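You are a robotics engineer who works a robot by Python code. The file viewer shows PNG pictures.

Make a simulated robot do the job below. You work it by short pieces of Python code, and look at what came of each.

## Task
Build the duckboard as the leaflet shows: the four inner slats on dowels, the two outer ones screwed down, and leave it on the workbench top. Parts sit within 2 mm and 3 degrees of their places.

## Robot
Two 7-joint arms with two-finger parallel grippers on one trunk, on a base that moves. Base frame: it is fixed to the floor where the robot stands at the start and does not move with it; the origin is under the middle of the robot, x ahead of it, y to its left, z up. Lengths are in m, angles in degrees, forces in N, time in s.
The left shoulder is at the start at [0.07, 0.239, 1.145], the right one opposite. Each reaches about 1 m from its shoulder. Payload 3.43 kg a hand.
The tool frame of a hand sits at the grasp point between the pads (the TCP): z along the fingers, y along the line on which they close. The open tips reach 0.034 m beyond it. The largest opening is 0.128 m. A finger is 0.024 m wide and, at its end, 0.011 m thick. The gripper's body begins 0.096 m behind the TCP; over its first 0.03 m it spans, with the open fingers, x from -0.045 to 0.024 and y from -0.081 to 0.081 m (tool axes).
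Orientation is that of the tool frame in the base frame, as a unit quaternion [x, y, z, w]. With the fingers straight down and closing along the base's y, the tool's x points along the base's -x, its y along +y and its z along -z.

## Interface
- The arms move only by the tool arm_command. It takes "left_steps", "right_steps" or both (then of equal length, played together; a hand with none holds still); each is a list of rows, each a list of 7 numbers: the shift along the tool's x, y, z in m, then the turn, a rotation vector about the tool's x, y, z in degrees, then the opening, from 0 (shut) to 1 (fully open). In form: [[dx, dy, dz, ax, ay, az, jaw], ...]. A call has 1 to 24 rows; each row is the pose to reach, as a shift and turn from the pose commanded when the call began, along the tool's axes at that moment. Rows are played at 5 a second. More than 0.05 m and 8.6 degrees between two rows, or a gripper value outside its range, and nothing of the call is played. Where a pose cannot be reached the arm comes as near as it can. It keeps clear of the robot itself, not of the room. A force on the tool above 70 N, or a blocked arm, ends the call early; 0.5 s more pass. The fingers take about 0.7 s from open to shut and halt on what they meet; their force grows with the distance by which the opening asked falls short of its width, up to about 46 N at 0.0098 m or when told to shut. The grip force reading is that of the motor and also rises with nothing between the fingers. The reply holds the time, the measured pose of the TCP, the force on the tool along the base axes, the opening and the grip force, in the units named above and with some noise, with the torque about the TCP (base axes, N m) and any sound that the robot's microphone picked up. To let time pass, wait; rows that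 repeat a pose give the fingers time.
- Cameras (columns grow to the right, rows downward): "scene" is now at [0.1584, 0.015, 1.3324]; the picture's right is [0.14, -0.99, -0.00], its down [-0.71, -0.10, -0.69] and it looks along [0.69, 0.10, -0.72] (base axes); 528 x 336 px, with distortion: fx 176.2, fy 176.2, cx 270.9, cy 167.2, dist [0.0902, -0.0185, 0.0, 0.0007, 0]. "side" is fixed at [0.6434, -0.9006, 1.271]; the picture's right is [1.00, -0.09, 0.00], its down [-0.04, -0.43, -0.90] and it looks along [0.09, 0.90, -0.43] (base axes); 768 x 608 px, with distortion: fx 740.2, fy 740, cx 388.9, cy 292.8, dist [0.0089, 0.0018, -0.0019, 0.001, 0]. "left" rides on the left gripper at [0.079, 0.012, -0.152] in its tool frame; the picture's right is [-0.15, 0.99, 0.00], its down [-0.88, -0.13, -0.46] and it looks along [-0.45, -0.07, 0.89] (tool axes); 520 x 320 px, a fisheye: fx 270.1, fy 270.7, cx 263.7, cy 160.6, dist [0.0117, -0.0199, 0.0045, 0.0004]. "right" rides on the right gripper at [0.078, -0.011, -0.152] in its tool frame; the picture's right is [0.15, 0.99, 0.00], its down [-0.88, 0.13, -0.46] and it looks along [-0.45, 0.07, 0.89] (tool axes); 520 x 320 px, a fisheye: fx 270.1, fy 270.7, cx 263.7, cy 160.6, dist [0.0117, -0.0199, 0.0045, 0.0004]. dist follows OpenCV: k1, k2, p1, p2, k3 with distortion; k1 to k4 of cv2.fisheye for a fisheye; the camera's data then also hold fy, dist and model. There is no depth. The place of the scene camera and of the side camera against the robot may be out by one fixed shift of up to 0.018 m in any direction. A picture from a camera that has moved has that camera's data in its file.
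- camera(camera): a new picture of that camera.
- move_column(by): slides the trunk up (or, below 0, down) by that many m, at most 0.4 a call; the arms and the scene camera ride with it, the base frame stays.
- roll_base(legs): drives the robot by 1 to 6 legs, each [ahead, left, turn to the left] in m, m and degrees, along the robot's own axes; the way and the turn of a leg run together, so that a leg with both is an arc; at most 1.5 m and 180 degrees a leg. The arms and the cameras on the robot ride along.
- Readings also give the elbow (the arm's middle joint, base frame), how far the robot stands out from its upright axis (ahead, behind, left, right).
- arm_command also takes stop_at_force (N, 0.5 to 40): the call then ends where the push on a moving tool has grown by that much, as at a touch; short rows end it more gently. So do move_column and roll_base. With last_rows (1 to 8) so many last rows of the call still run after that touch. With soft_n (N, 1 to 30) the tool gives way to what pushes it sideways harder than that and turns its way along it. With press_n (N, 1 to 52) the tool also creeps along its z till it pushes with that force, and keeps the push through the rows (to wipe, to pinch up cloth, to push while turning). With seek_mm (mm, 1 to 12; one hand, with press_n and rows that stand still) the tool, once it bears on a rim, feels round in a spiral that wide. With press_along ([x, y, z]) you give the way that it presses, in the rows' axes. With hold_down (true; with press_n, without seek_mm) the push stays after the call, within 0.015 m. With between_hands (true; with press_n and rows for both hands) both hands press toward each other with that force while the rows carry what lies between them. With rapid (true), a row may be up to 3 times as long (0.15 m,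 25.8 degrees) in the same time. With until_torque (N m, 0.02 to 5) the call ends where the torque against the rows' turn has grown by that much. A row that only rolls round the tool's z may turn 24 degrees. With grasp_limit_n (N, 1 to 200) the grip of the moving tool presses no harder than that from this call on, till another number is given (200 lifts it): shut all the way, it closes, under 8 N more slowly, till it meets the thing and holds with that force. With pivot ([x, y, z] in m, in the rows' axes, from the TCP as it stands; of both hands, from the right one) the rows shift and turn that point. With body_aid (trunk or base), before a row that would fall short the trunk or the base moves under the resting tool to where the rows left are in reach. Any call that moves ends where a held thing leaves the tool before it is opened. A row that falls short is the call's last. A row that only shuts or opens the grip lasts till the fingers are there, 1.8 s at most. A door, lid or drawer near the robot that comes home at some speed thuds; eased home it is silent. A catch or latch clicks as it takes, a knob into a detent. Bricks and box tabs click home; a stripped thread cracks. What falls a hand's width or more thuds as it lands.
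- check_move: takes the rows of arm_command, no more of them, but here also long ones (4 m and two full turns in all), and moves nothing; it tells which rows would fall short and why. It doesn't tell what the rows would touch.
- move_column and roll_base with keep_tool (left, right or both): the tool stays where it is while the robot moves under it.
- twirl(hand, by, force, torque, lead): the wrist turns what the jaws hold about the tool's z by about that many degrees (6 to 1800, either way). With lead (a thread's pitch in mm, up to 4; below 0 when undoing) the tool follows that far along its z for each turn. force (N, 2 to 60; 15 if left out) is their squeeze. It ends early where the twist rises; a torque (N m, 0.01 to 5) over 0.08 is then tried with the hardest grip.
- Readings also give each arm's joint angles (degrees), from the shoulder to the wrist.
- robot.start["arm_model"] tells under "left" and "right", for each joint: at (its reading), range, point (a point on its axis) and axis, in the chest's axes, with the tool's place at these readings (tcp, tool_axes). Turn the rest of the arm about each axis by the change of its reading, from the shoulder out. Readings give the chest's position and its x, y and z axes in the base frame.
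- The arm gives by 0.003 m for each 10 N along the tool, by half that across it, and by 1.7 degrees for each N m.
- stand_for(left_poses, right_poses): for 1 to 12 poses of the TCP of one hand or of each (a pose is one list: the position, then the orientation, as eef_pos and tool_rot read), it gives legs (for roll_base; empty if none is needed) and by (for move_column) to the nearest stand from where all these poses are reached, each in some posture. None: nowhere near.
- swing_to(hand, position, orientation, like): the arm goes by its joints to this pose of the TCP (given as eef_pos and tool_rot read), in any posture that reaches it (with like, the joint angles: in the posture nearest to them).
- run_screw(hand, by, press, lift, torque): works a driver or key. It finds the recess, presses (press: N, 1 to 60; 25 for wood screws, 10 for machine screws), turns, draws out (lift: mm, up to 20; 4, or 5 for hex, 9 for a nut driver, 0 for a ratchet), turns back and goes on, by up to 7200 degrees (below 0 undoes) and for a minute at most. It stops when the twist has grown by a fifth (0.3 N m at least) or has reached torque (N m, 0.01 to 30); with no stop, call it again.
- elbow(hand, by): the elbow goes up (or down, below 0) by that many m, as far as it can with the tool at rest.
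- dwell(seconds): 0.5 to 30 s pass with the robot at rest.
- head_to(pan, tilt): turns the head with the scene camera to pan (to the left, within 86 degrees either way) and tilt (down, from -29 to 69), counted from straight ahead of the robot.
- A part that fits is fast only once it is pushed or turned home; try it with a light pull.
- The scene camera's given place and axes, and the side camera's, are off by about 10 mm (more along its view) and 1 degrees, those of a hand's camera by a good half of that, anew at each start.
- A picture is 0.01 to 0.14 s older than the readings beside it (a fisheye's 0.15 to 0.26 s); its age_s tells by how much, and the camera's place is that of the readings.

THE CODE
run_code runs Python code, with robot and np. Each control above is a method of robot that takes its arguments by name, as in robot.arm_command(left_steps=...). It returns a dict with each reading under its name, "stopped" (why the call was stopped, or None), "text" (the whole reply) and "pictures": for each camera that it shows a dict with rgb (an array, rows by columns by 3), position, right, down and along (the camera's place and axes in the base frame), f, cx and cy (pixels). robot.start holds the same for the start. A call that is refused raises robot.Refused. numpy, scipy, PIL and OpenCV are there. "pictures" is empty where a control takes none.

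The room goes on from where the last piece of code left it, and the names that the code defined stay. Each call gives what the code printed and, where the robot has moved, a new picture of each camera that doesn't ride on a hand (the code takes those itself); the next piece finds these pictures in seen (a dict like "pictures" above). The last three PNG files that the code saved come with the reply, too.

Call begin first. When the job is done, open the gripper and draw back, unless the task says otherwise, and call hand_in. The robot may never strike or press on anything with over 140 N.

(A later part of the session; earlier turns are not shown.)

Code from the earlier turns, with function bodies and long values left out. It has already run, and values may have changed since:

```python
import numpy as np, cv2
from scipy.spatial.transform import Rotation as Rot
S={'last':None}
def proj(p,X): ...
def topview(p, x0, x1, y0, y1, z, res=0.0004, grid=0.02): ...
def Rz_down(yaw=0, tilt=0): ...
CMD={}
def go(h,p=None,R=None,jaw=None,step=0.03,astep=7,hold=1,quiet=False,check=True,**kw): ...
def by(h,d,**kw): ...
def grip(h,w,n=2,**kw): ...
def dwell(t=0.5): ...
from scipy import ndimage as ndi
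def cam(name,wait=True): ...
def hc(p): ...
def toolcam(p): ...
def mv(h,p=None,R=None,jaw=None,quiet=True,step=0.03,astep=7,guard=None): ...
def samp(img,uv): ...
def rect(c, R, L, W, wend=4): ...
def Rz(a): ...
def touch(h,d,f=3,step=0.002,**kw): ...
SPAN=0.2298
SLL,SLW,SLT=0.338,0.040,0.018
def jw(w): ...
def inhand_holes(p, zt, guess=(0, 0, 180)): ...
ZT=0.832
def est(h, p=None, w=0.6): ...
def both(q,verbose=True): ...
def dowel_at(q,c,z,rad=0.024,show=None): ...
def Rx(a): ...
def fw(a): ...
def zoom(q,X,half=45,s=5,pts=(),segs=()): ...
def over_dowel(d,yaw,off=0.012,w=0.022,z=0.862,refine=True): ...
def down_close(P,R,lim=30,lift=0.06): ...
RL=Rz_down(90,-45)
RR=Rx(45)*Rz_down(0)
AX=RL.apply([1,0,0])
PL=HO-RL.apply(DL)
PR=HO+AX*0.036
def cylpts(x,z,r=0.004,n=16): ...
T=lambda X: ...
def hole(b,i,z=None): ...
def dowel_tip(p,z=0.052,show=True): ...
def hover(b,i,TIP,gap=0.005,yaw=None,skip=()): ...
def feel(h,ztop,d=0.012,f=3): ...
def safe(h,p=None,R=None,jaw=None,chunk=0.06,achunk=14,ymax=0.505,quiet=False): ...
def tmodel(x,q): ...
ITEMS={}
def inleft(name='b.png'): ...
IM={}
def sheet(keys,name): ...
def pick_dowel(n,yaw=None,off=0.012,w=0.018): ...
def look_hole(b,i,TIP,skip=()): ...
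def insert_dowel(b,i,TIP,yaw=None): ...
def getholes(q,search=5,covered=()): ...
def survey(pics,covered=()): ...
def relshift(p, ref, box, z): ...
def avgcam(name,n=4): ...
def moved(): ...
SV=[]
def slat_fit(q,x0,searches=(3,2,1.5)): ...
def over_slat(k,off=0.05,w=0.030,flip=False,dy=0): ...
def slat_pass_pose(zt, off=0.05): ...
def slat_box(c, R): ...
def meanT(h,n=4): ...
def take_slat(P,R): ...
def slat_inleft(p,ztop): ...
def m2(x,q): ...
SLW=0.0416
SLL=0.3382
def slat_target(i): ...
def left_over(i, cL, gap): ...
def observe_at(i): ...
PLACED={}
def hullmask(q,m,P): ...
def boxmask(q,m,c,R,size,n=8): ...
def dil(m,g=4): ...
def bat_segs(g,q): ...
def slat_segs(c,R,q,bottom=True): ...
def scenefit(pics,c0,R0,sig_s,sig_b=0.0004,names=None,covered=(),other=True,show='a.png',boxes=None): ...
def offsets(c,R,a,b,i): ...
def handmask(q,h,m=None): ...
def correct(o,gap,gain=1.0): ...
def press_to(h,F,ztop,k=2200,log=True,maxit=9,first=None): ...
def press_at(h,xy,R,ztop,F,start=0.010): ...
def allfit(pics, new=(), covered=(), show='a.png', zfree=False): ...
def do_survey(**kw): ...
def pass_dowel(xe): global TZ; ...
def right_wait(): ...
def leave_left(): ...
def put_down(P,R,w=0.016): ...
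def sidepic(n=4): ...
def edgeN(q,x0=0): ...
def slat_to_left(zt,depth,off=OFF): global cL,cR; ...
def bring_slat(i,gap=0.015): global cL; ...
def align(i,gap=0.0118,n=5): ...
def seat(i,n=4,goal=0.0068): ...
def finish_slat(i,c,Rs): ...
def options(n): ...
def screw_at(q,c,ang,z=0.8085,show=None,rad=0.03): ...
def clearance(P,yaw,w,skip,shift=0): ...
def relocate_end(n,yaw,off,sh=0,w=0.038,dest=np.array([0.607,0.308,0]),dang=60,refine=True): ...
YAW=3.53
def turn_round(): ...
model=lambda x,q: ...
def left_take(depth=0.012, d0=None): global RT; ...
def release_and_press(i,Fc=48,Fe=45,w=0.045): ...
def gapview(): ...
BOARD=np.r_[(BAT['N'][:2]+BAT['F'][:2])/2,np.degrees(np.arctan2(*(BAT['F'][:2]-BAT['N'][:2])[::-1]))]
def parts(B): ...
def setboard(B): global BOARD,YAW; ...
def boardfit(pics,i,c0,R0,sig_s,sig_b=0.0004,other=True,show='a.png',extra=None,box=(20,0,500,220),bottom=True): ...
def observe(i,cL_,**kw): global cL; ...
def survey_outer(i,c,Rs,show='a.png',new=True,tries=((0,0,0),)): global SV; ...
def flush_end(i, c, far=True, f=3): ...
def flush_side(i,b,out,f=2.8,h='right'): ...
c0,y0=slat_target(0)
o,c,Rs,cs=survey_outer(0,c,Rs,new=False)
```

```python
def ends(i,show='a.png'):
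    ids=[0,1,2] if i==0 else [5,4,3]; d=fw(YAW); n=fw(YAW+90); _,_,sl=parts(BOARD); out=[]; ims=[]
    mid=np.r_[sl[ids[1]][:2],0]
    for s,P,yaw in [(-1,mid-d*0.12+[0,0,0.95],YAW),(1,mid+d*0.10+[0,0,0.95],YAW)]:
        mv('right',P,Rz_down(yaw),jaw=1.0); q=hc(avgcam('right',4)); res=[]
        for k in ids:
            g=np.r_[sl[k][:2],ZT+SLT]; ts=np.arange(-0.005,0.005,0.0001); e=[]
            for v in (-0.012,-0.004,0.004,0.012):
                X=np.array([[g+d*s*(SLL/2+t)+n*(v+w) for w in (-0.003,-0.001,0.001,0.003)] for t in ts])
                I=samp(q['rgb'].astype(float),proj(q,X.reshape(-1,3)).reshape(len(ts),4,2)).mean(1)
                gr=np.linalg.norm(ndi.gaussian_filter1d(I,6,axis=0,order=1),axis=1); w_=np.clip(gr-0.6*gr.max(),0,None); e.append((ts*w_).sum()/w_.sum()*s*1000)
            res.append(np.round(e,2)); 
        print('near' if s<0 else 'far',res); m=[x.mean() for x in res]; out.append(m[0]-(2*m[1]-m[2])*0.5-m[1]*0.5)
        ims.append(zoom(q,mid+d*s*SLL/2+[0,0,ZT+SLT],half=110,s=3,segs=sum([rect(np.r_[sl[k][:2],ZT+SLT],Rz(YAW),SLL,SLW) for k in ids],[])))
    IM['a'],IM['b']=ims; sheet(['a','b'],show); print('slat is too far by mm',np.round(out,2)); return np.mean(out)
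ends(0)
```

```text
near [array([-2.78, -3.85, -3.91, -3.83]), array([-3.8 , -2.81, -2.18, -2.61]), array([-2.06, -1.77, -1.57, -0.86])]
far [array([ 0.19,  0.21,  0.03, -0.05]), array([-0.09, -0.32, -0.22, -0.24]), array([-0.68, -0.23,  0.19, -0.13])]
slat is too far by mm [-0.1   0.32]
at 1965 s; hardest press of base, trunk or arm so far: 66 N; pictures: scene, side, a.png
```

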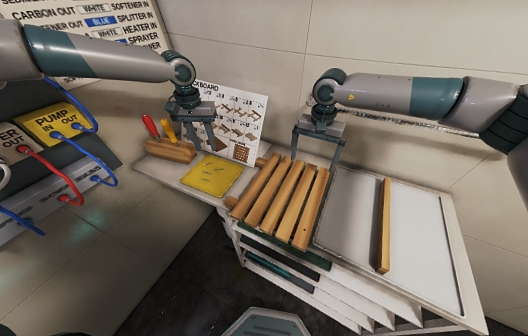

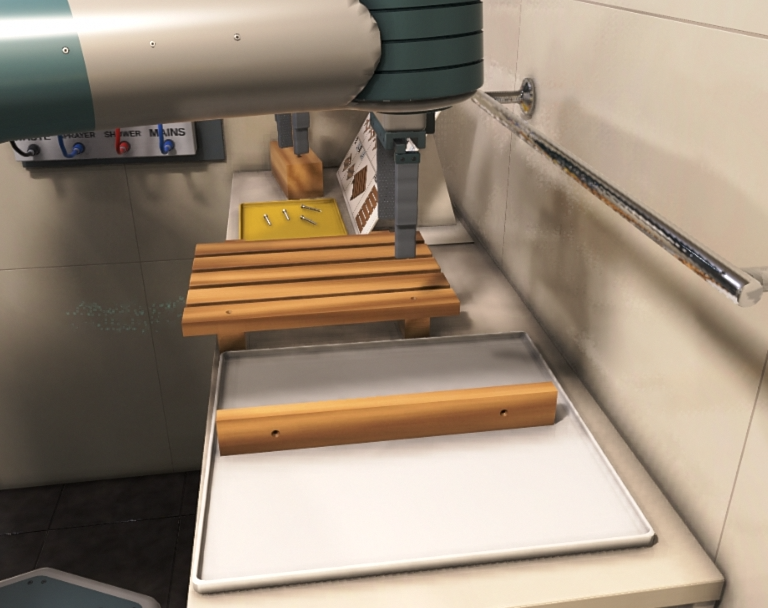

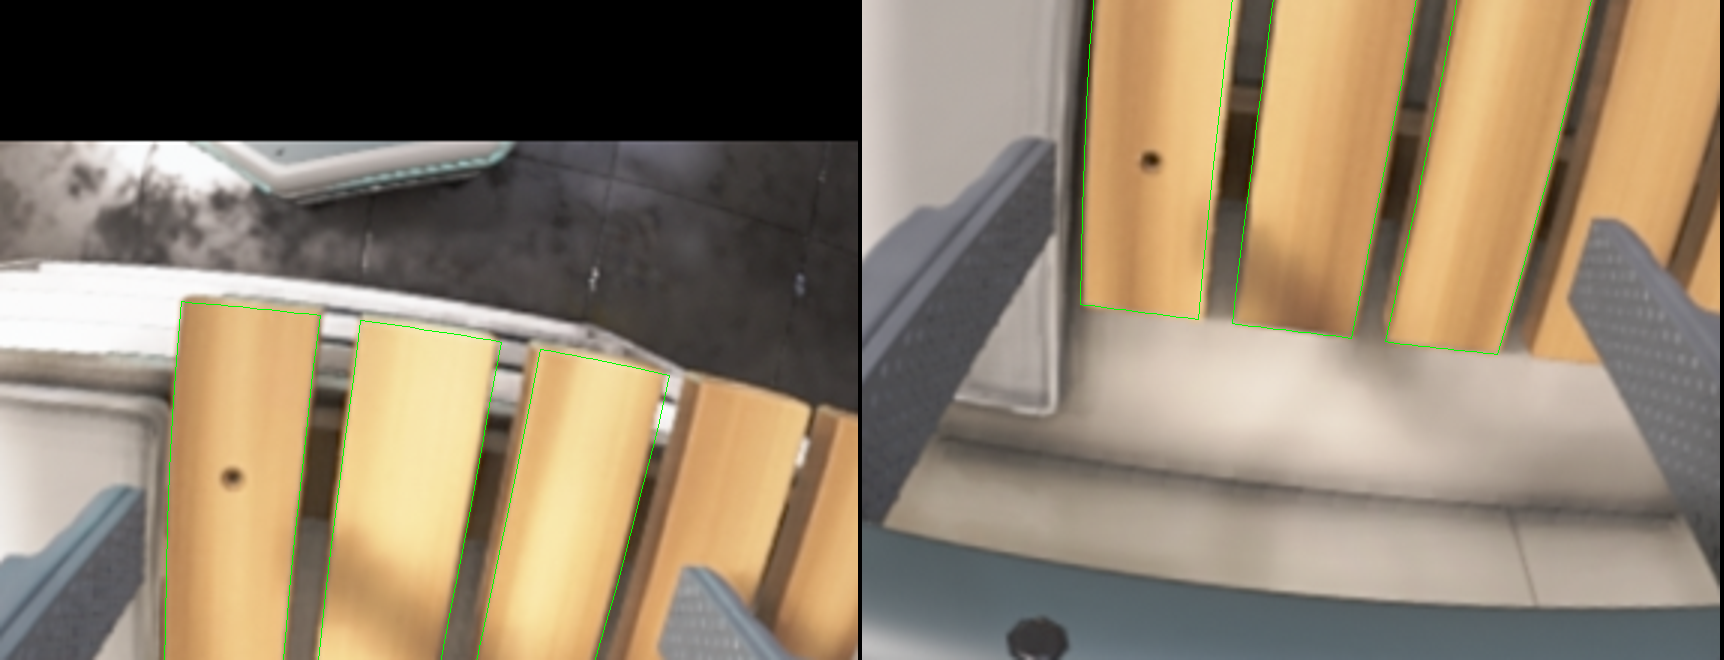

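```python
PLACED[0]=parts(BOARD)[2][0]
SCR={'S1':([0.5539,0.3815],-75.1),'S2':([0.6189,0.3713],-52.6),'S3':([0.6194,0.431],-36.3),'S4':([0.5872,0.4063],-78.4)}
def pick_screw(n,free=0.016,w=0.014):
    h,a=SCR[n]; h=np.array(h); P=np.r_[h,0.866]+fw(a)*(free+0.012)
    mv('left',[P[0],P[1],0.90],Rz_down(a),jaw=jw(0.03)); mv('left',P+fw(a)*0.012,guard=False)
    q=est('left',w=1.0); sh=[]; h,t,a=screw_at(q,h+fw(a)[:2]*0.021,a,show=sh); print('screw',h,t,a,np.linalg.norm(t-h))
    IM['a']=zoom(q,np.r_[(h+t)/2,0.8085],half=50,s=4,pts=[np.r_[h,0.8085],np.r_[t,0.8085]]); IM['b']=sh[0]; sheet(['a','b'],'a.png')
    assert 0.036<np.linalg.norm(t-h)<0.048 and abs(a-SCR[n][1])<10
    P=np.r_[h,0.86]+fw(a)*(free+0.012); print('clear',clearance(P,a,w,n))
    go('left',P,Rz_down(a),jaw=jw(w),check=False,quiet=True,step=0.006)
    r=down_close(P,Rz_down(a),lim=30,lift=0.05)
    q=toolcam(avgcam('left',2)); IM['inleft']=zoom(q,[0.012,0,0.031],half=45,s=7,pts=[[x,0.0005,0.031] for x in(0.012,0.02,0.028)]); sheet(['a','b','inleft'],'a.png')
    return r['left_width']
mv('right',[0.66,-0.05,1.0],Rz_down(0),jaw=jw(0.022)); right_wait()
print(pick_screw('S1'))
```

```text
elbow raised [0.2969, 0.4572, 1.3181]
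elbow raised [0.2916, 0.4594, 1.3098]
elbow raised [0.2922, 0.4496, 1.3256]
screw [0.5551 0.3812] [0.5651 0.3389] -76.69519446793333 0.04341467390929207
clear (29.8, 9.9)
  >> stopped in row 6 (left hand): force
floor at 0.8404 True
left t=1987.6 pos [0.5621 0.3538 0.8405] F [0.0, -0.4, 0.6] T [0.02, -0.04, 0.01] w 0.0025 g 28.6 stopped: None
left t=1989.1 pos [0.5624 0.3547 0.8901] F [0.3, 0.3, 0.9] T [-0.03, 0.02, 0.0] w 0.0025 g 25.3 stopped: None
0.0025
at 1990 s; hardest press of base, trunk or arm so far: 66 N; pictures: scene, side, a.png
```

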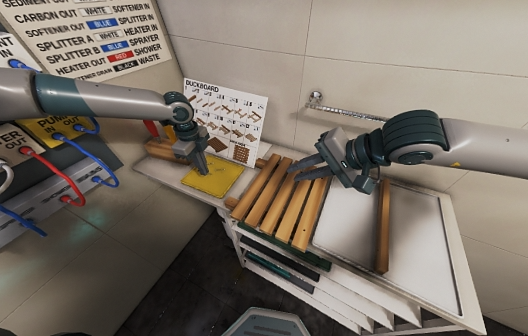

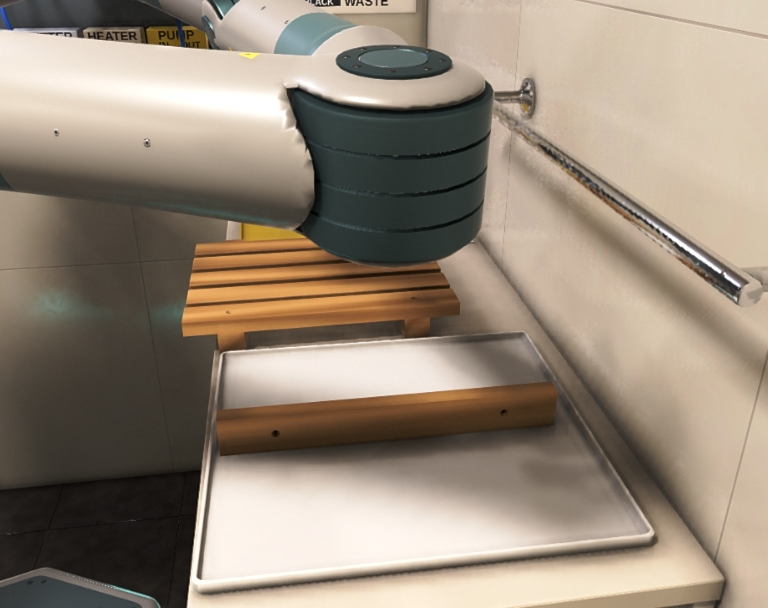

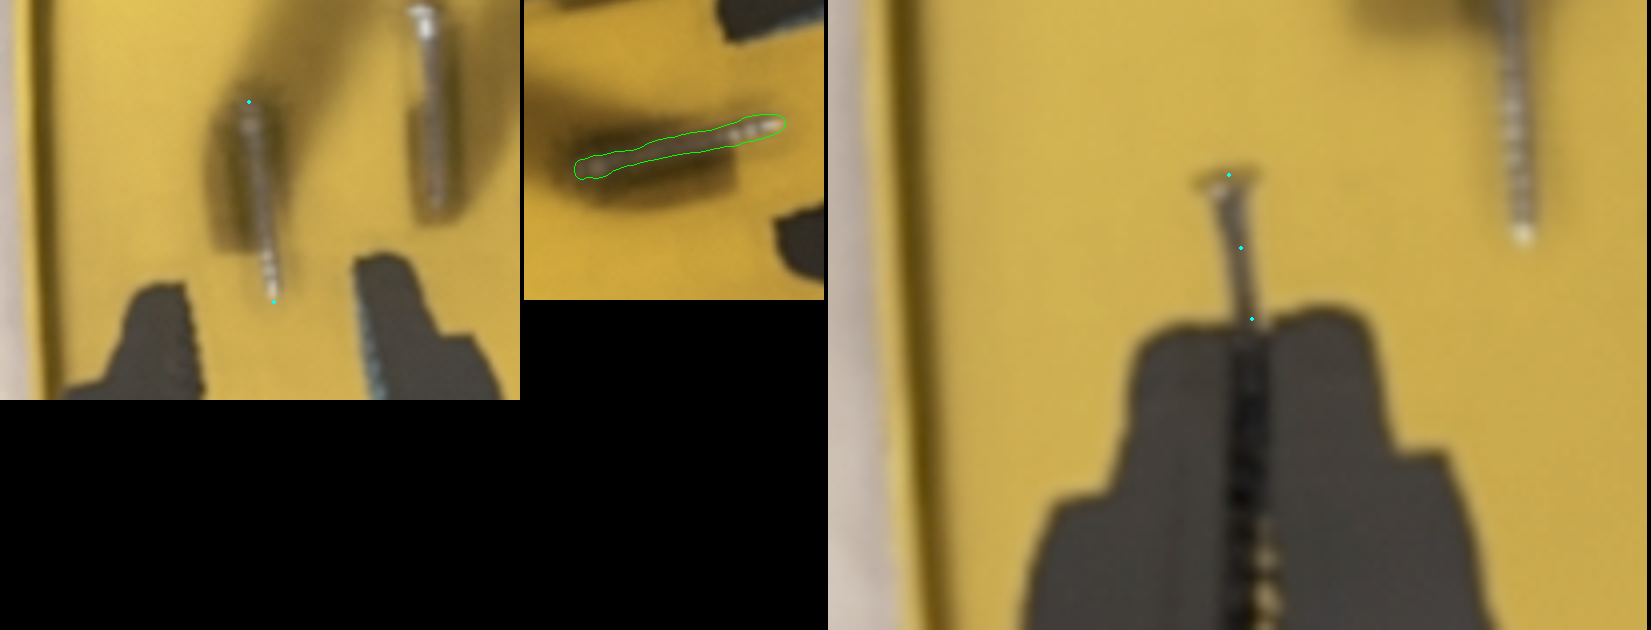

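```python
del ITEMS['S1']
def screw_to_pass():
    go('left',[CMD['left'][0][0],CMD['left'][0][1],0.94],check=False,quiet=True)
    yl=(CMD['left'][1]*Rz_down(0).inv()).as_euler('xyz',degrees=True)[2]
    if yl<-30: mv('left',[0.60,0.30,0.96],Rz_down(-10,0))
    mv('left',[0.60,0.22,0.95],Rz_down(60,0))
    mv('left',PL,RL)
    mv('right',PR+AX*0.03,RR,jaw=jw(0.022))
    ql=est('left'); qr=est('right')
screw_to_pass()
ql=hc(avgcam('left',2)); qr=hc(avgcam('right',3))
L=lambda X: ql['P']+ql['R'].apply(X)
pts=L(np.array([[0.028,0.0005,0.030],[0.012,0.0005,0.031],[0.012,-0.012,0.034],[0.012,0.012,0.034]]))
IM['a']=zoom(qr,pts[0],half=35,s=8,pts=pts); IM['b']=zoom(ql,pts[0],half=50,s=5.6,pts=pts); sheet(['a','b'],'a.png'); print((RL.inv()*RR).as_matrix().round(2))
```

```text
elbow raised [0.271, 0.4656, 1.3119]
elbow raised [0.2936, 0.4499, 1.3381]
[[ 0.  0. -1.]
 [ 1.  0.  0.]
 [ 0. -1. -0.]]
at 2012 s; hardest press of base, trunk or arm so far: 66 N; pictures: scene, side, a.png
```

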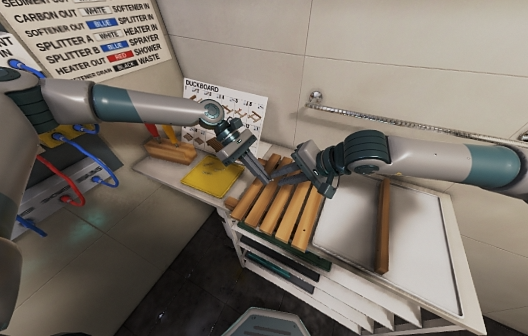

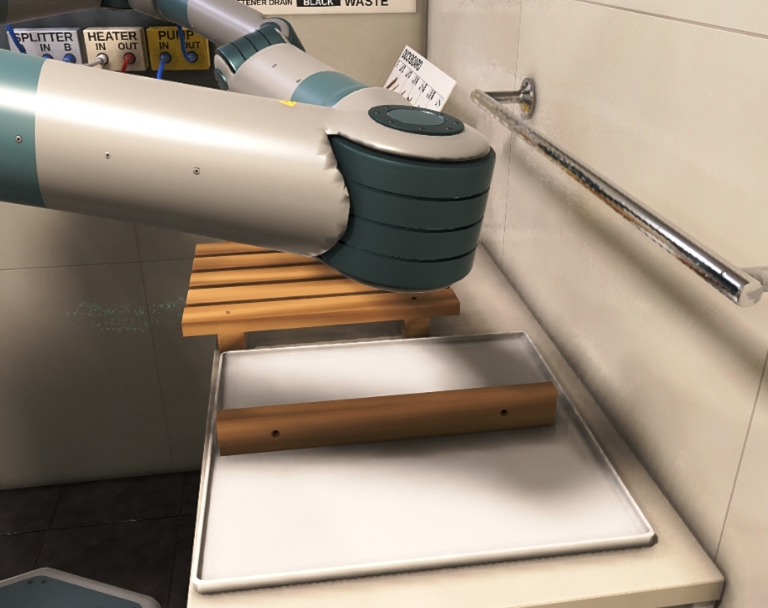

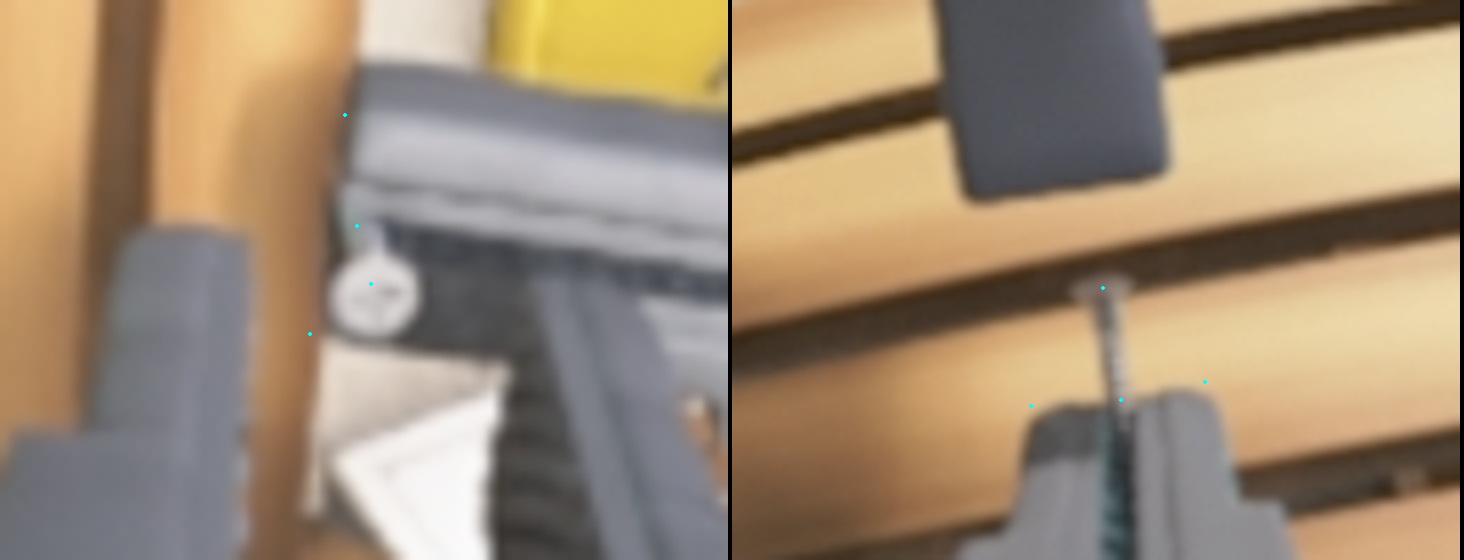

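```python
def head_in_right(z,x0=0,y0=0,r=0.0039,rng=0.004):
    q=toolcam(avgcam('right',3)); I=q['rgb'].astype(float); G=ndi.gaussian_filter(I.mean(2),0.5)[...,None]
    th=np.linspace(0,2*np.pi,24,endpoint=False); best=(-1e9,)
    for x in np.arange(x0-rng,x0+rng,0.0002):
        ys=np.arange(y0-rng,y0+rng,0.0002)
        C=np.array([[[x+rr*np.cos(t),y+rr*np.sin(t),z] for t in th] for y in ys for rr in (r-0.0009,r+0.0009)])
        V=samp(G,proj(q,C.reshape(-1,3)).reshape(len(ys)*2,24,2)).reshape(len(ys),2,24); s=np.clip(V[:,0]-V[:,1],-30,60).mean(1)
        if s.max()>best[0]: best=(s.max(),x,ys[s.argmax()])
    _,x,y=best; IM['head']=zoom(q,[x,y,z],half=22,s=8,pts=[[x+r*np.cos(t),y+r*np.sin(t),z] for t in th[::2]])
    return np.array([x,y,z]),best[0]
def take_screw(xe=0.0285,dep=0.011):
    global R2
    H=CMD['left'][0]+CMD['left'][1].apply([xe,0.0005,0.0298]); R2=RR*Rot.from_rotvec([2.8,0,0],degrees=True)
    P=H-R2.apply([0,0.0005,0.034-dep])
    r=go('right',P-R2.apply([0,0,0.014]),R2,step=0.005,stop_at_force=3,check=False,quiet=True)
    r=go('right',P,R2,step=0.004,stop_at_force=3,check=False,quiet=True)
    if r['stopped']: raise RuntimeError('met something')
    ql=hc(cam('left')); qr=hc(cam('right')); h=qr['R'].inv().apply(ql['P']+ql['R'].apply([xe,0.0005,0.0298])-qr['P']); print('expected',h)
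    h,s=head_in_right(h[2],h[0],h[1]); print('head',h,s)
    return h
h=take_screw(); sheet(['head'],'a.png')
```

```text
expected [ 0.0008 -0.0004  0.0244]
head [-0.0002 -0.      0.0244] 54.00330980256195
at 2016 s; hardest press of base, trunk or arm so far: 66 N; pictures: scene, side, a.png
```

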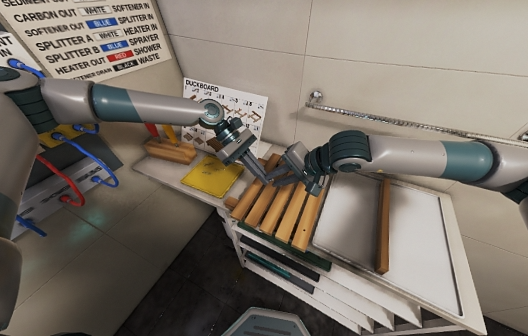

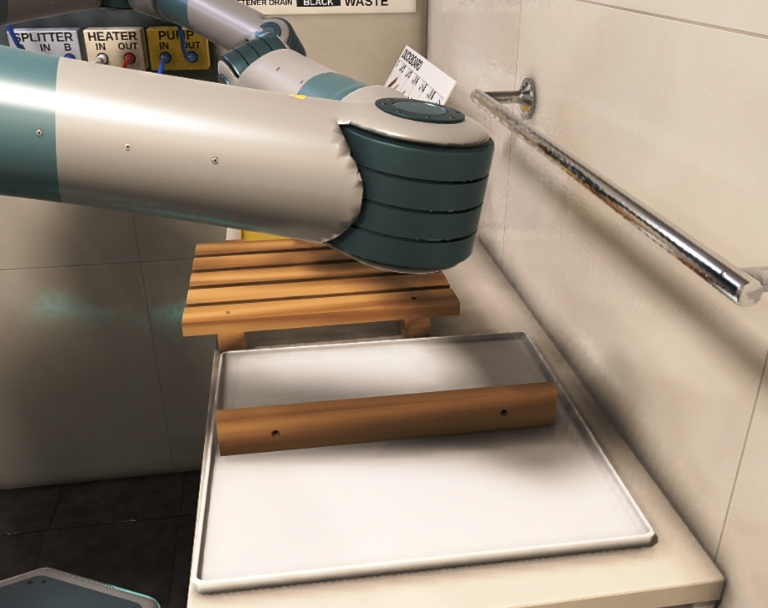

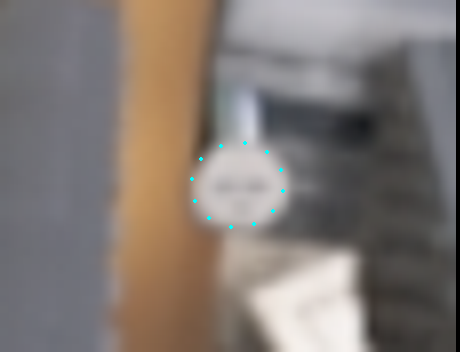

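```python
def finish_take(h):
    if abs(h[1]-0.0005)>0.0009: by('right',R2.apply([0,h[1]-0.0005,0]),check=False,quiet=True)
    r=grip('right',0,n=3,grasp_limit_n=25)
    assert 0.005<r['right_width']<0.0085
    grip('left',0.03,n=3,quiet=True)
    r=go('right',CMD['right'][0]+AX*0.024,check=False,quiet=True,step=0.008); assert not r['stopped']
    pl=avgcam('left',3); pr=avgcam('right',3); ql=hc(pl); qr=hc(pr)
    T=lambda X: qr['P']+qr['R'].apply(X)
    ax=np.array([[h[0],0.0005,z] for z in (0.034,0.045,0.056,h[2]+0.044)])
    IM['side']=zoom(ql,T([0,0,0.045]),half=40,s=7,pts=T(np.vstack([ax,[[sx*0.012,0.015,0.034] for sx in(-1,1)]])))
    IM['tip']=zoom(toolcam(pr),[0,0,0.045],half=26,s=10.77,pts=ax)
    sheet(['side','tip'],'b.png'); return ql,qr
ql,qr=finish_take(h)
```

```text
right t=2017.7 pos [0.5991 0.055  0.9589] F [0.2, 0.1, -0.5] T [-0.02, 0.01, 0.0] w 0.0063 g 29.4 stopped: None
at 2021 s; hardest press of base, trunk or arm so far: 66 N; pictures: scene, side, b.png
```

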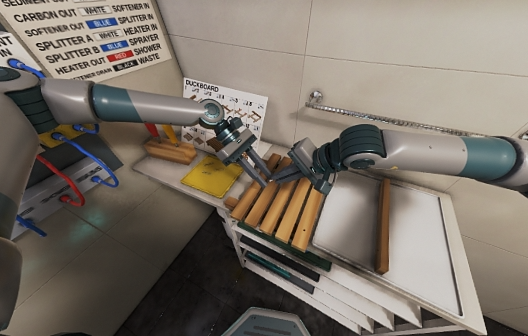

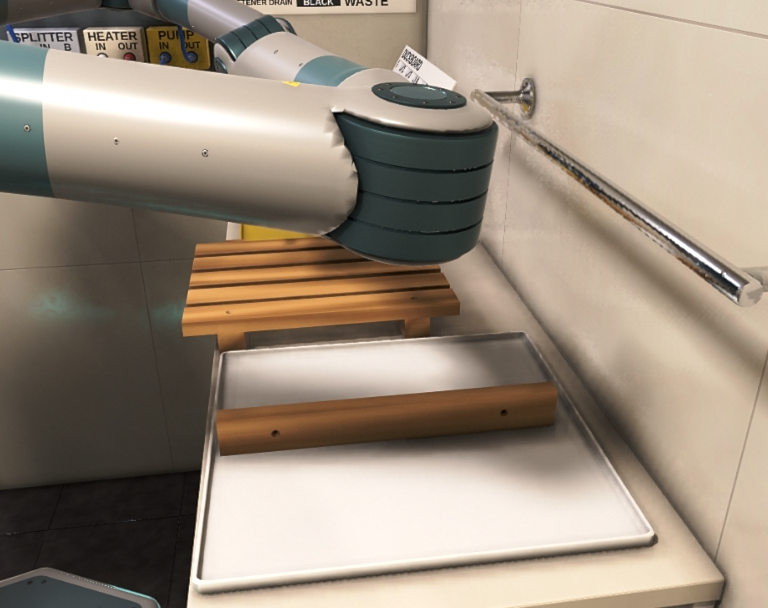

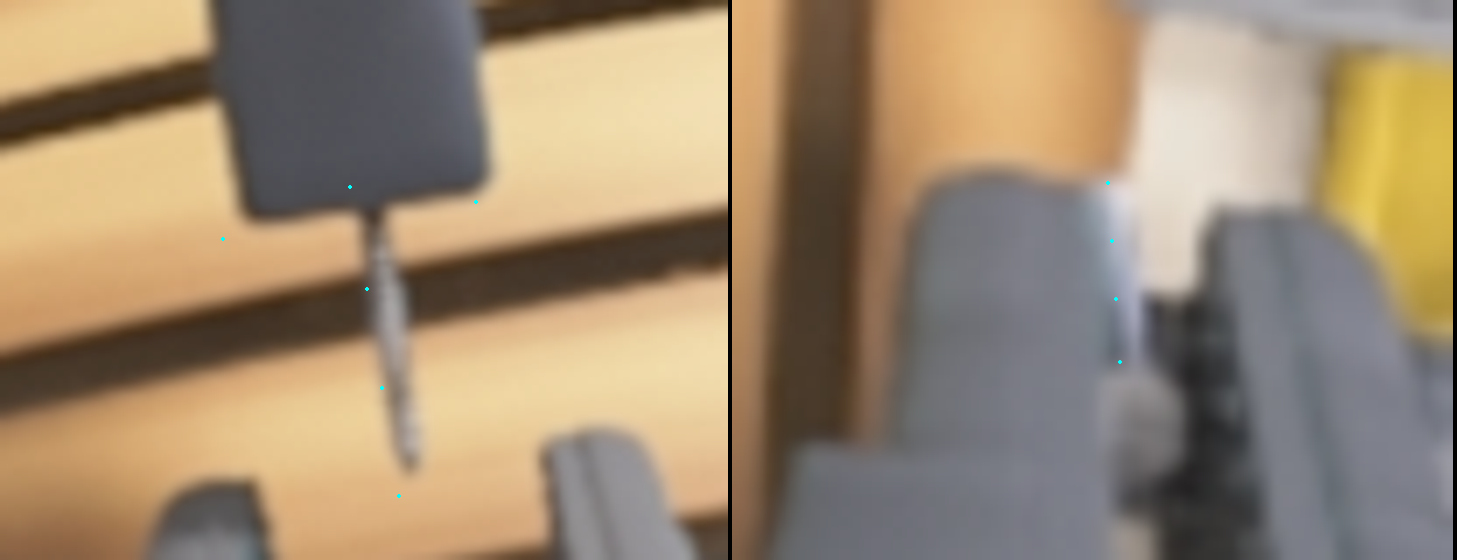

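```python
STIP=np.array([-0.0002,0.0005,0.066])
def csink(q,X,rng=0.003):
    # centre of the countersink: best round patch that differs from the wood round it
    res=0.0002; rad=0.012; im=topview(q,X[0]-rad,X[0]+rad,X[1]-rad,X[1]+rad,X[2],res,0).astype(float); n=im.shape[0]
    G=im.mean(2); bg=ndi.median_filter(G,size=(91,5)); D=np.abs(G-bg)/bg
    rr,cc=np.mgrid[-25:26,-25:26]; K=(np.hypot(rr,cc)<0.0037/res).astype(float); Sx=ndi.convolve(np.minimum(D,0.12),K/K.sum())
    m=int(rng/res); sub=Sx[n//2-m:n//2+m,n//2-m:n//2+m]; w=np.clip(sub-0.93*sub.max(),0,None); a,b=ndi.center_of_mass(w)
    return np.array([X[0]+rad-(n//2-m+a+.5)*res,X[1]+rad-(n//2-m+b+.5)*res,X[2]])
def screw_hover(b,i,gap=0.025):
    H=hole(b,i,ZT+SLT); R=Rz_down(YAW); P=H+[0,0,gap]-R.apply(STIP)
    mv('right',P+[0,0,0.025],R); mv('right',P,R)
    q=hc(avgcam('right',3)); H2=csink(q,H); T=q['P']+q['R'].apply(STIP); e=H2-T; print('seen-model',(H2-H)*1000,'hole-tip',e*1000)
    th=np.linspace(0,2*np.pi,12,endpoint=False)
    IM['hover']=zoom(q,H,half=25,s=9,pts=[H2+0.0042*np.array([np.cos(t),np.sin(t),0]) for t in th]+[T]); sheet(['hover'],'a.png')
    return e,H2
leave_left(); e,H2=screw_hover('N',0)
```

```text
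elbow raised [0.32, 0.4571, 1.2758]
seen-model [-0.9351 -0.3072  0.    ] hole-tip [ -0.3623  -0.1251 -25.8347]
at 2033 s; hardest press of base, trunk or arm so far: 66 N; pictures: scene, side, a.png
```

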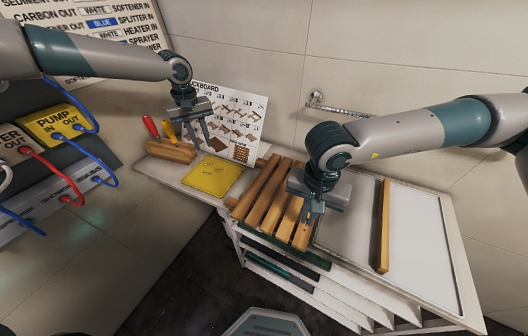

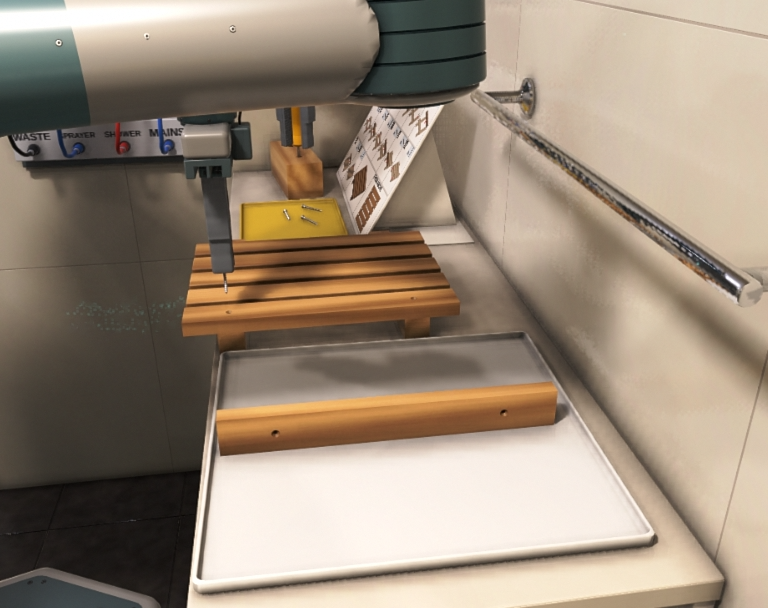

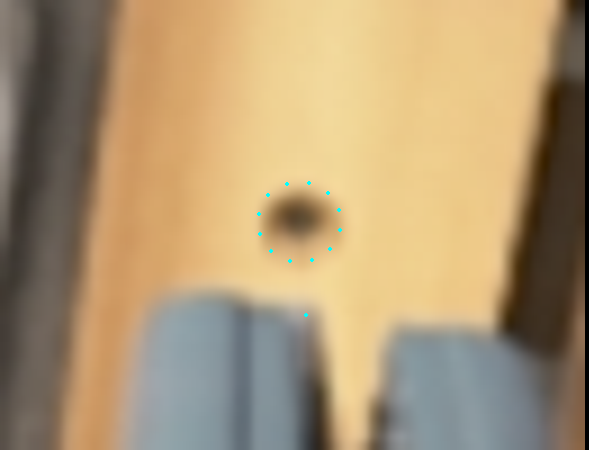

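```python
def screw_down(e,H2,depth=0.010):
    r=by('right',[e[0],e[1],e[2]+0.004],check=False,quiet=True,step=0.006)
    q=hc(avgcam('right',2)); e=H2-(q['P']+q['R'].apply(STIP)); print('hole-tip',e*1000)
    r=touch('right',[e[0]*0.7,e[1]*0.7,e[2]-depth],f=2.5,step=0.0015)
    q=hc(avgcam('right',2)); e=H2-(q['P']+q['R'].apply(STIP)); print('hole-tip',e*1000,r['stopped'] is not None,dwell()['right_mean force'],S['last']['right_width'])
    s=sidepic(); IM['a']=zoom(s,H2+[0,0,0.012],half=30,s=8); IM['b']=zoom(q,H2,half=30,s=8); sheet(['a','b'],'a.png')
    return e,r
e,r=screw_down(e,H2)
```

```text
hole-tip [-0.5701 -0.0972 -4.8684]
hole-tip [-1.5062  0.2338 10.2067] False [0.08, 0.27, -0.19] 0.0066
at 2039 s; hardest press of base, trunk or arm so far: 66 N; pictures: scene, side, a.png
```

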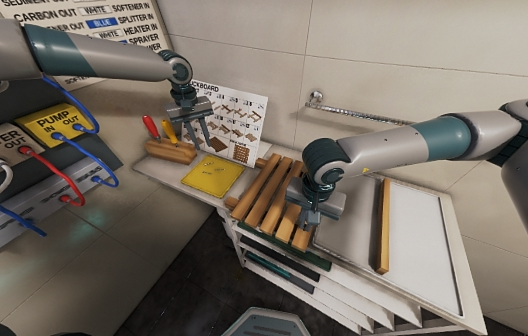

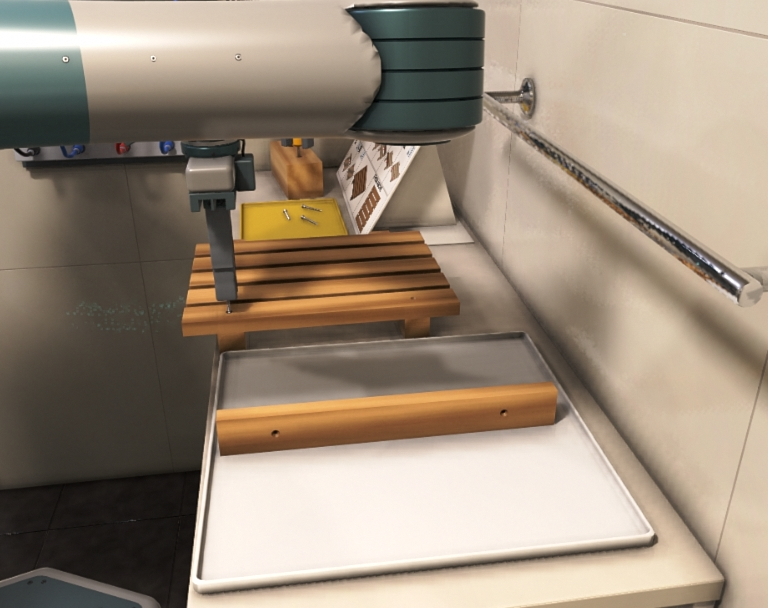

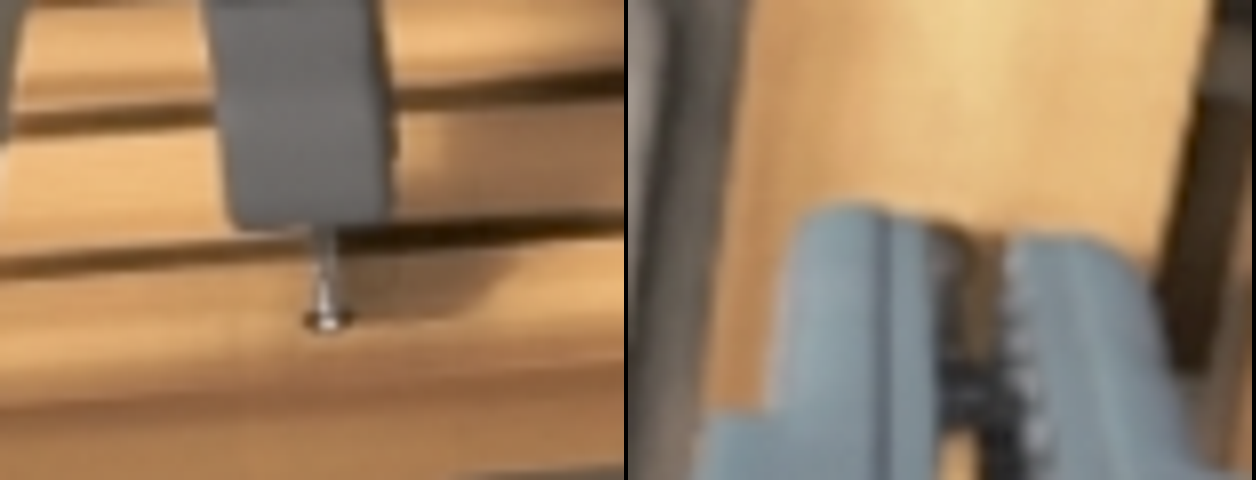

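```python
r=touch('right',[e[0]*0.8,e[1]*0.5,-0.004],f=2.5,step=0.001)
r=touch('right',[0,0,-0.010],f=2.5,step=0.001)
q=hc(avgcam('right',2)); e=H2-(q['P']+q['R'].apply(STIP)); print('hole-tip',e*1000,r['stopped'] is not None,dwell()['right_mean force'],S['last']['right_width'])
grip('right',0.018,n=3,quiet=True); by('right',[0,0,0.025],check=False,quiet=True,step=0.006)
grip('right',0.04,n=2,quiet=True)
q=hc(avgcam('right',3)); s=sidepic(); pts=[H2+[0,0,z] for z in (0,0.020,0.025)]
IM['a']=zoom(s,H2+[0,0,0.012],half=30,s=8,pts=pts); IM['b']=zoom(q,H2,half=30,s=8,pts=pts); sheet(['a','b'],'a.png')
```

```text
>> stopped in row 6 (right hand): force
hole-tip [ 1.4897 -0.8942 17.4148] True [0.44, -0.24, 1.4] 0.0066
at 2048 s; hardest press of base, trunk or arm so far: 66 N; pictures: scene, side, a.png
```

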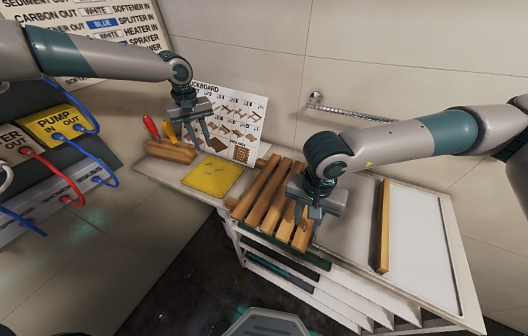

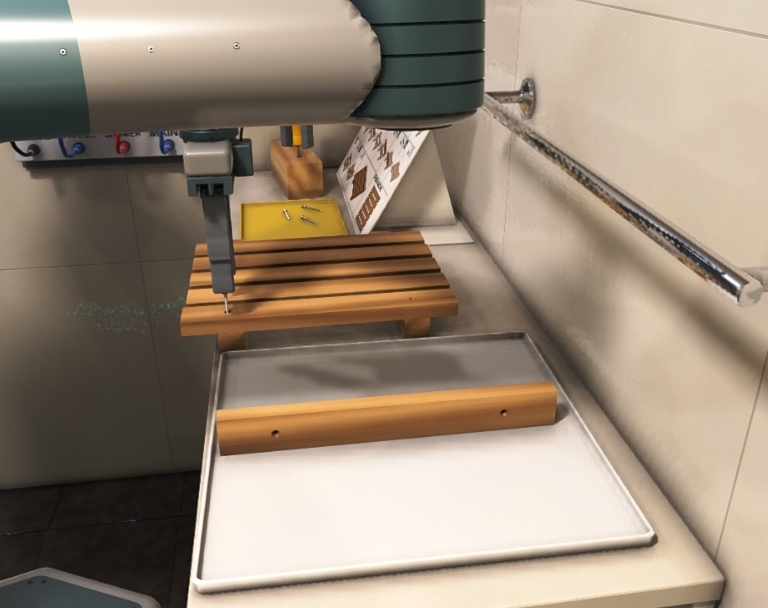

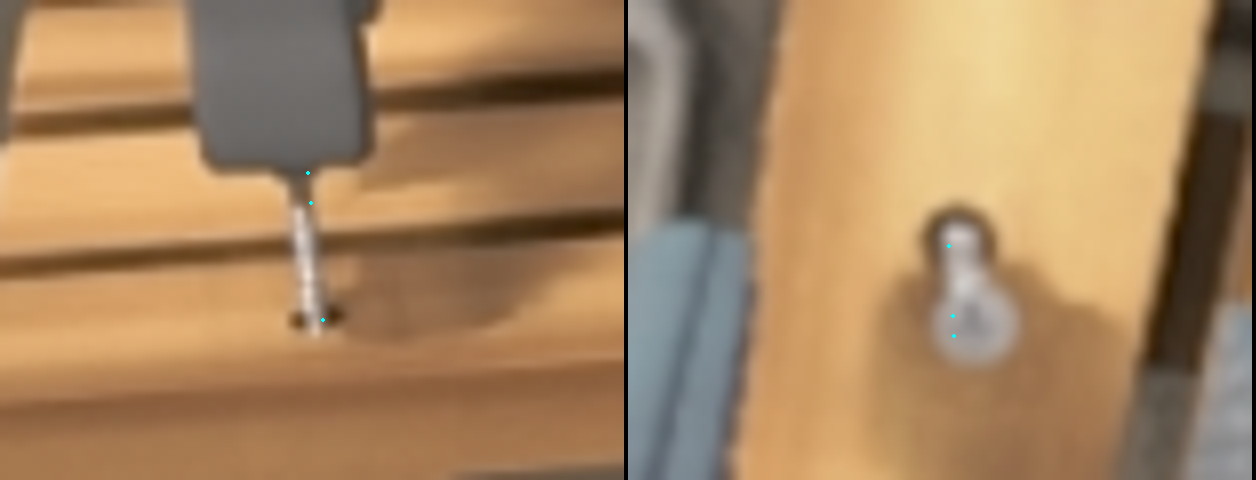

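```python
by('right',[0,0,0.04],check=False,quiet=True)
def measure_outer(i,c=None,Rs=None):
    global SV
    d=fw(YAW); n=fw(YAW+90); _,_,sl=parts(BOARD); s=1 if i==0 else -1; mid=np.r_[sl[i][:2],0]+n*s*0.03; SV=[]
    for P,yaw in [(mid-d*0.08+[0,0,0.96],YAW),(mid+d*0.09+[0,0,0.95],YAW),(mid+n*0.03+[0,0,0.99],YAW-90)]:
        mv('right',P,Rz_down(yaw),jaw=1.0); SV.append(avgcam('right',3))
    SV=SV[::-1]
    if c is None: c=np.r_[sl[i][:2],0]; Rs=Rz(YAW)
    o,c,Rs,cs=survey_outer(i,c,Rs,new=False)
    # far end directly
    q=cs[1]; _,_,sl=parts(BOARD); res=[]
    for k in ([0,1,2] if i==0 else [5,4,3]):
        g=np.r_[sl[k][:2],ZT+SLT]; ts=np.arange(-0.005,0.005,0.0001); e=[]
        for v in (-0.012,-0.004,0.004,0.012):
            X=np.array([[g+d*(SLL/2+t)+n*(v+w) for w in (-0.003,-0.001,0.001,0.003)] for t in ts])
            I=samp(q['rgb'].astype(float),proj(q,X.reshape(-1,3)).reshape(len(ts),4,2)).mean(1)
            gr=np.linalg.norm(ndi.gaussian_filter1d(I,6,axis=0,order=1),axis=1); w_=np.clip(gr-0.6*gr.max(),0,None); e.append((ts*w_).sum()/w_.sum()*1000)
        res.append(np.median(e))
    print('far ends',np.round(res,2))
    return o,c,Rs,cs
o,c,Rs,cs=measure_outer(0)
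```

```text
fit: pts [(77, 0, 251, 0), (65, 26, 191, 1), (101, 24, 247, 1)] med 0.44 board [0.6432 0.0686 3.8521]
batten hole minus slat hole, mm: near [ 2.3 -1.4 -0. ] far [ 2.24 -0.51 -0.  ] roll -0.00
far ends [-1.99 -0.23  0.01]
at 2056 s; hardest press of base, trunk or arm so far: 66 N; pictures: scene, side, a.png
```

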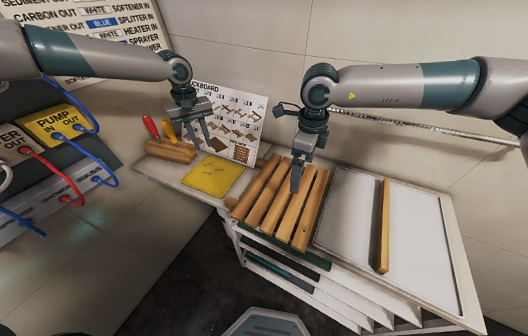

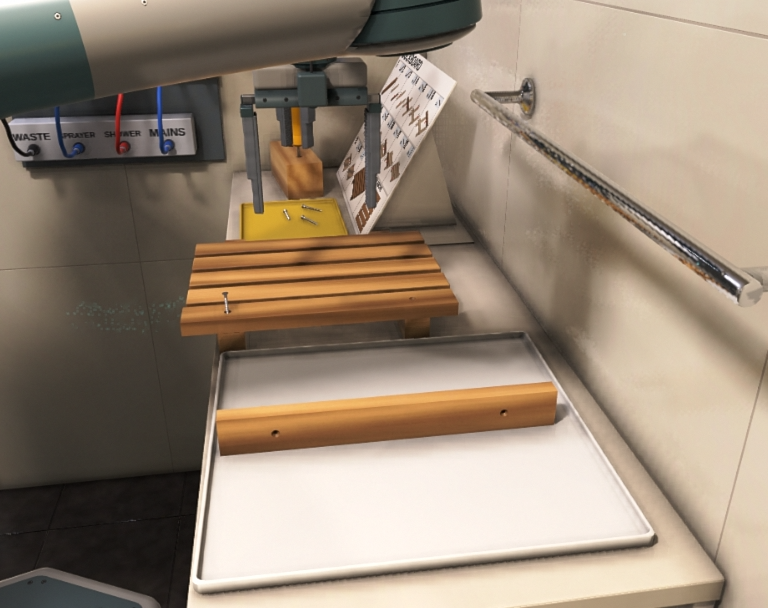

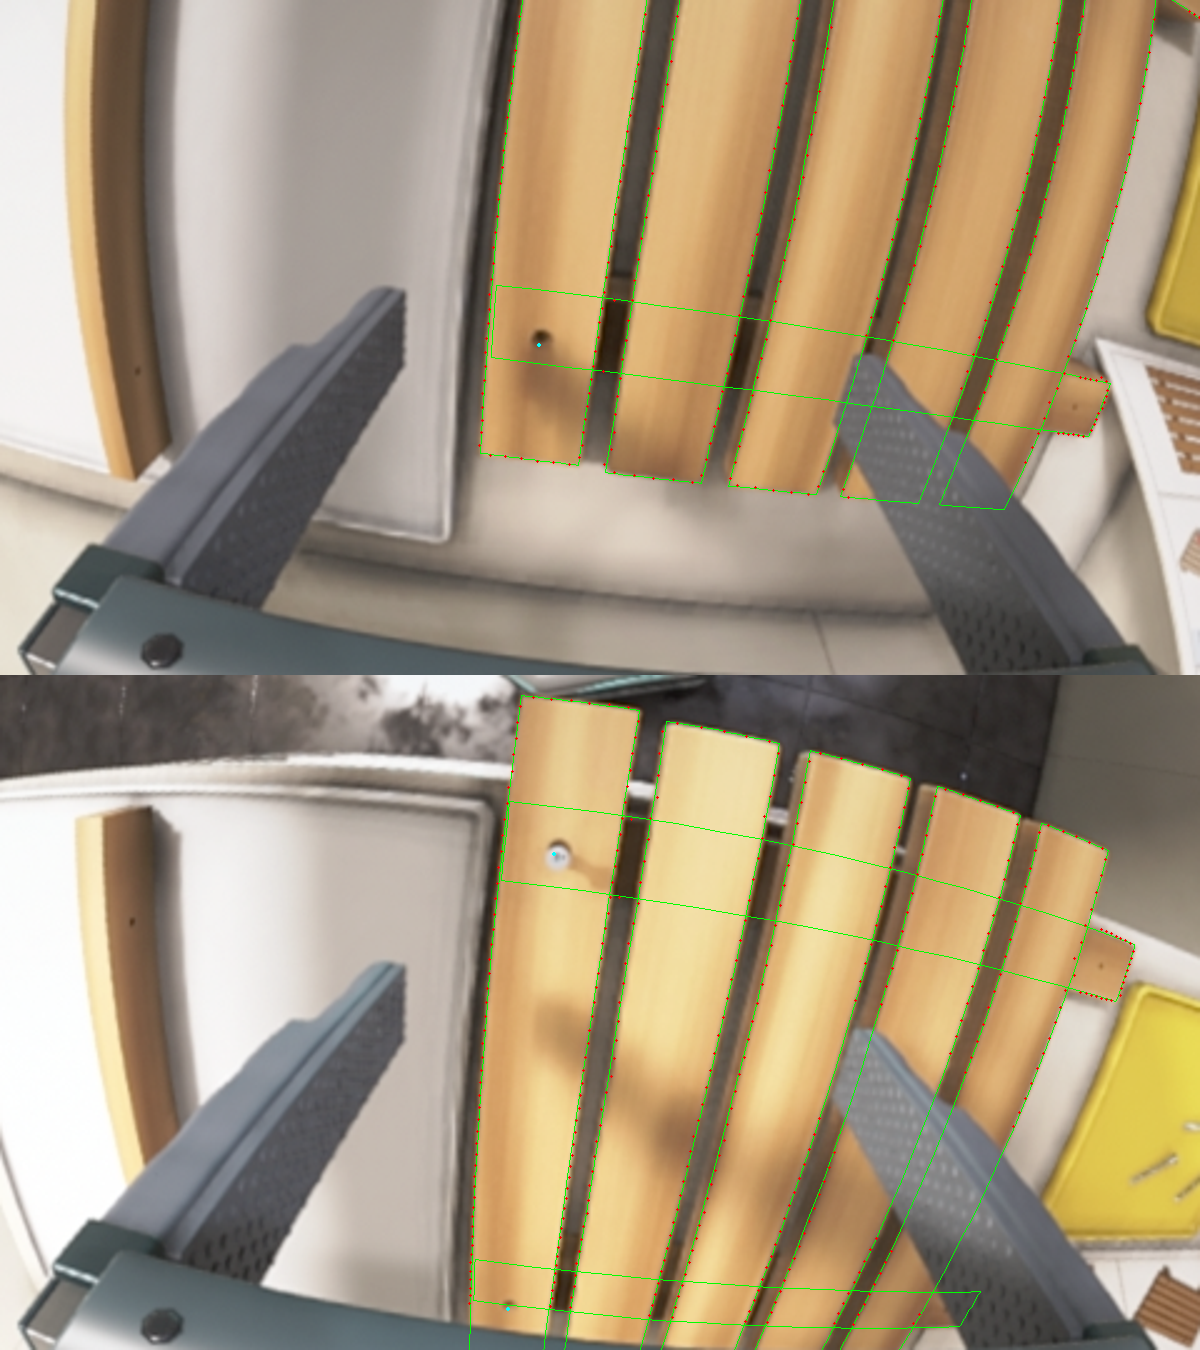

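```python
n=fw(YAW+90); Hs=c+Rs.apply([-SPAN/2,0,SLT/2]); R=Rz_down(YAW-90)
P0=Hs+n*(0.004+0.012+0.004)+[0,0,0.034+0.010]
mv('right',P0+[0,0,0.06],R,jaw=0); mv('right',P0+[0,0,0.025],R); est('right',w=1.0)
r=go('right',P0,R,step=0.004,stop_at_force=3,check=False,quiet=True); print(r['stopped'])
r=go('right',P0-n*0.0075,R,step=0.001,stop_at_force=3,check=False,quiet=True); print(r['stopped'],dwell()['right_mean force'])
by('right',n*0.005,check=False,quiet=True,step=0.003); by('right',[0,0,0.05],check=False,quiet=True)
mv('right',[0.50,-0.06,0.96],Rz_down(YAW))
flush_end(0,c,far=False,f=2.5)
o,c,Rs,cs=measure_outer(0,c+[0.002,-0.001,0],Rz(YAW+0.5))
```

```text
None
None [-0.03, 0.44, 0.01]
[-0.48, 0.01, -0.07]
[-1.01, -0.25, -0.33] [-0.05, 0.02, 0.0]
[-1.02, 0.06, 0.14] [-0.02, 0.04, -0.04]
[-2.67, -0.96, -1.03] [-0.01, 0.09, 0.05]
fit: pts [(76, 1, 251, 0), (65, 24, 192, 1), (102, 23, 257, 1)] med 0.44 board [0.6431 0.0685 3.8108]
batten hole minus slat hole, mm: near [-0.3  -0.45 -0.  ] far [-0.3  -0.47 -0.  ] roll -0.00
far ends [ 0.65 -0.33 -0.08]
at 2089 s; hardest press of base, trunk or arm so far: 66 N; pictures: scene, side, b.png, a.png
```

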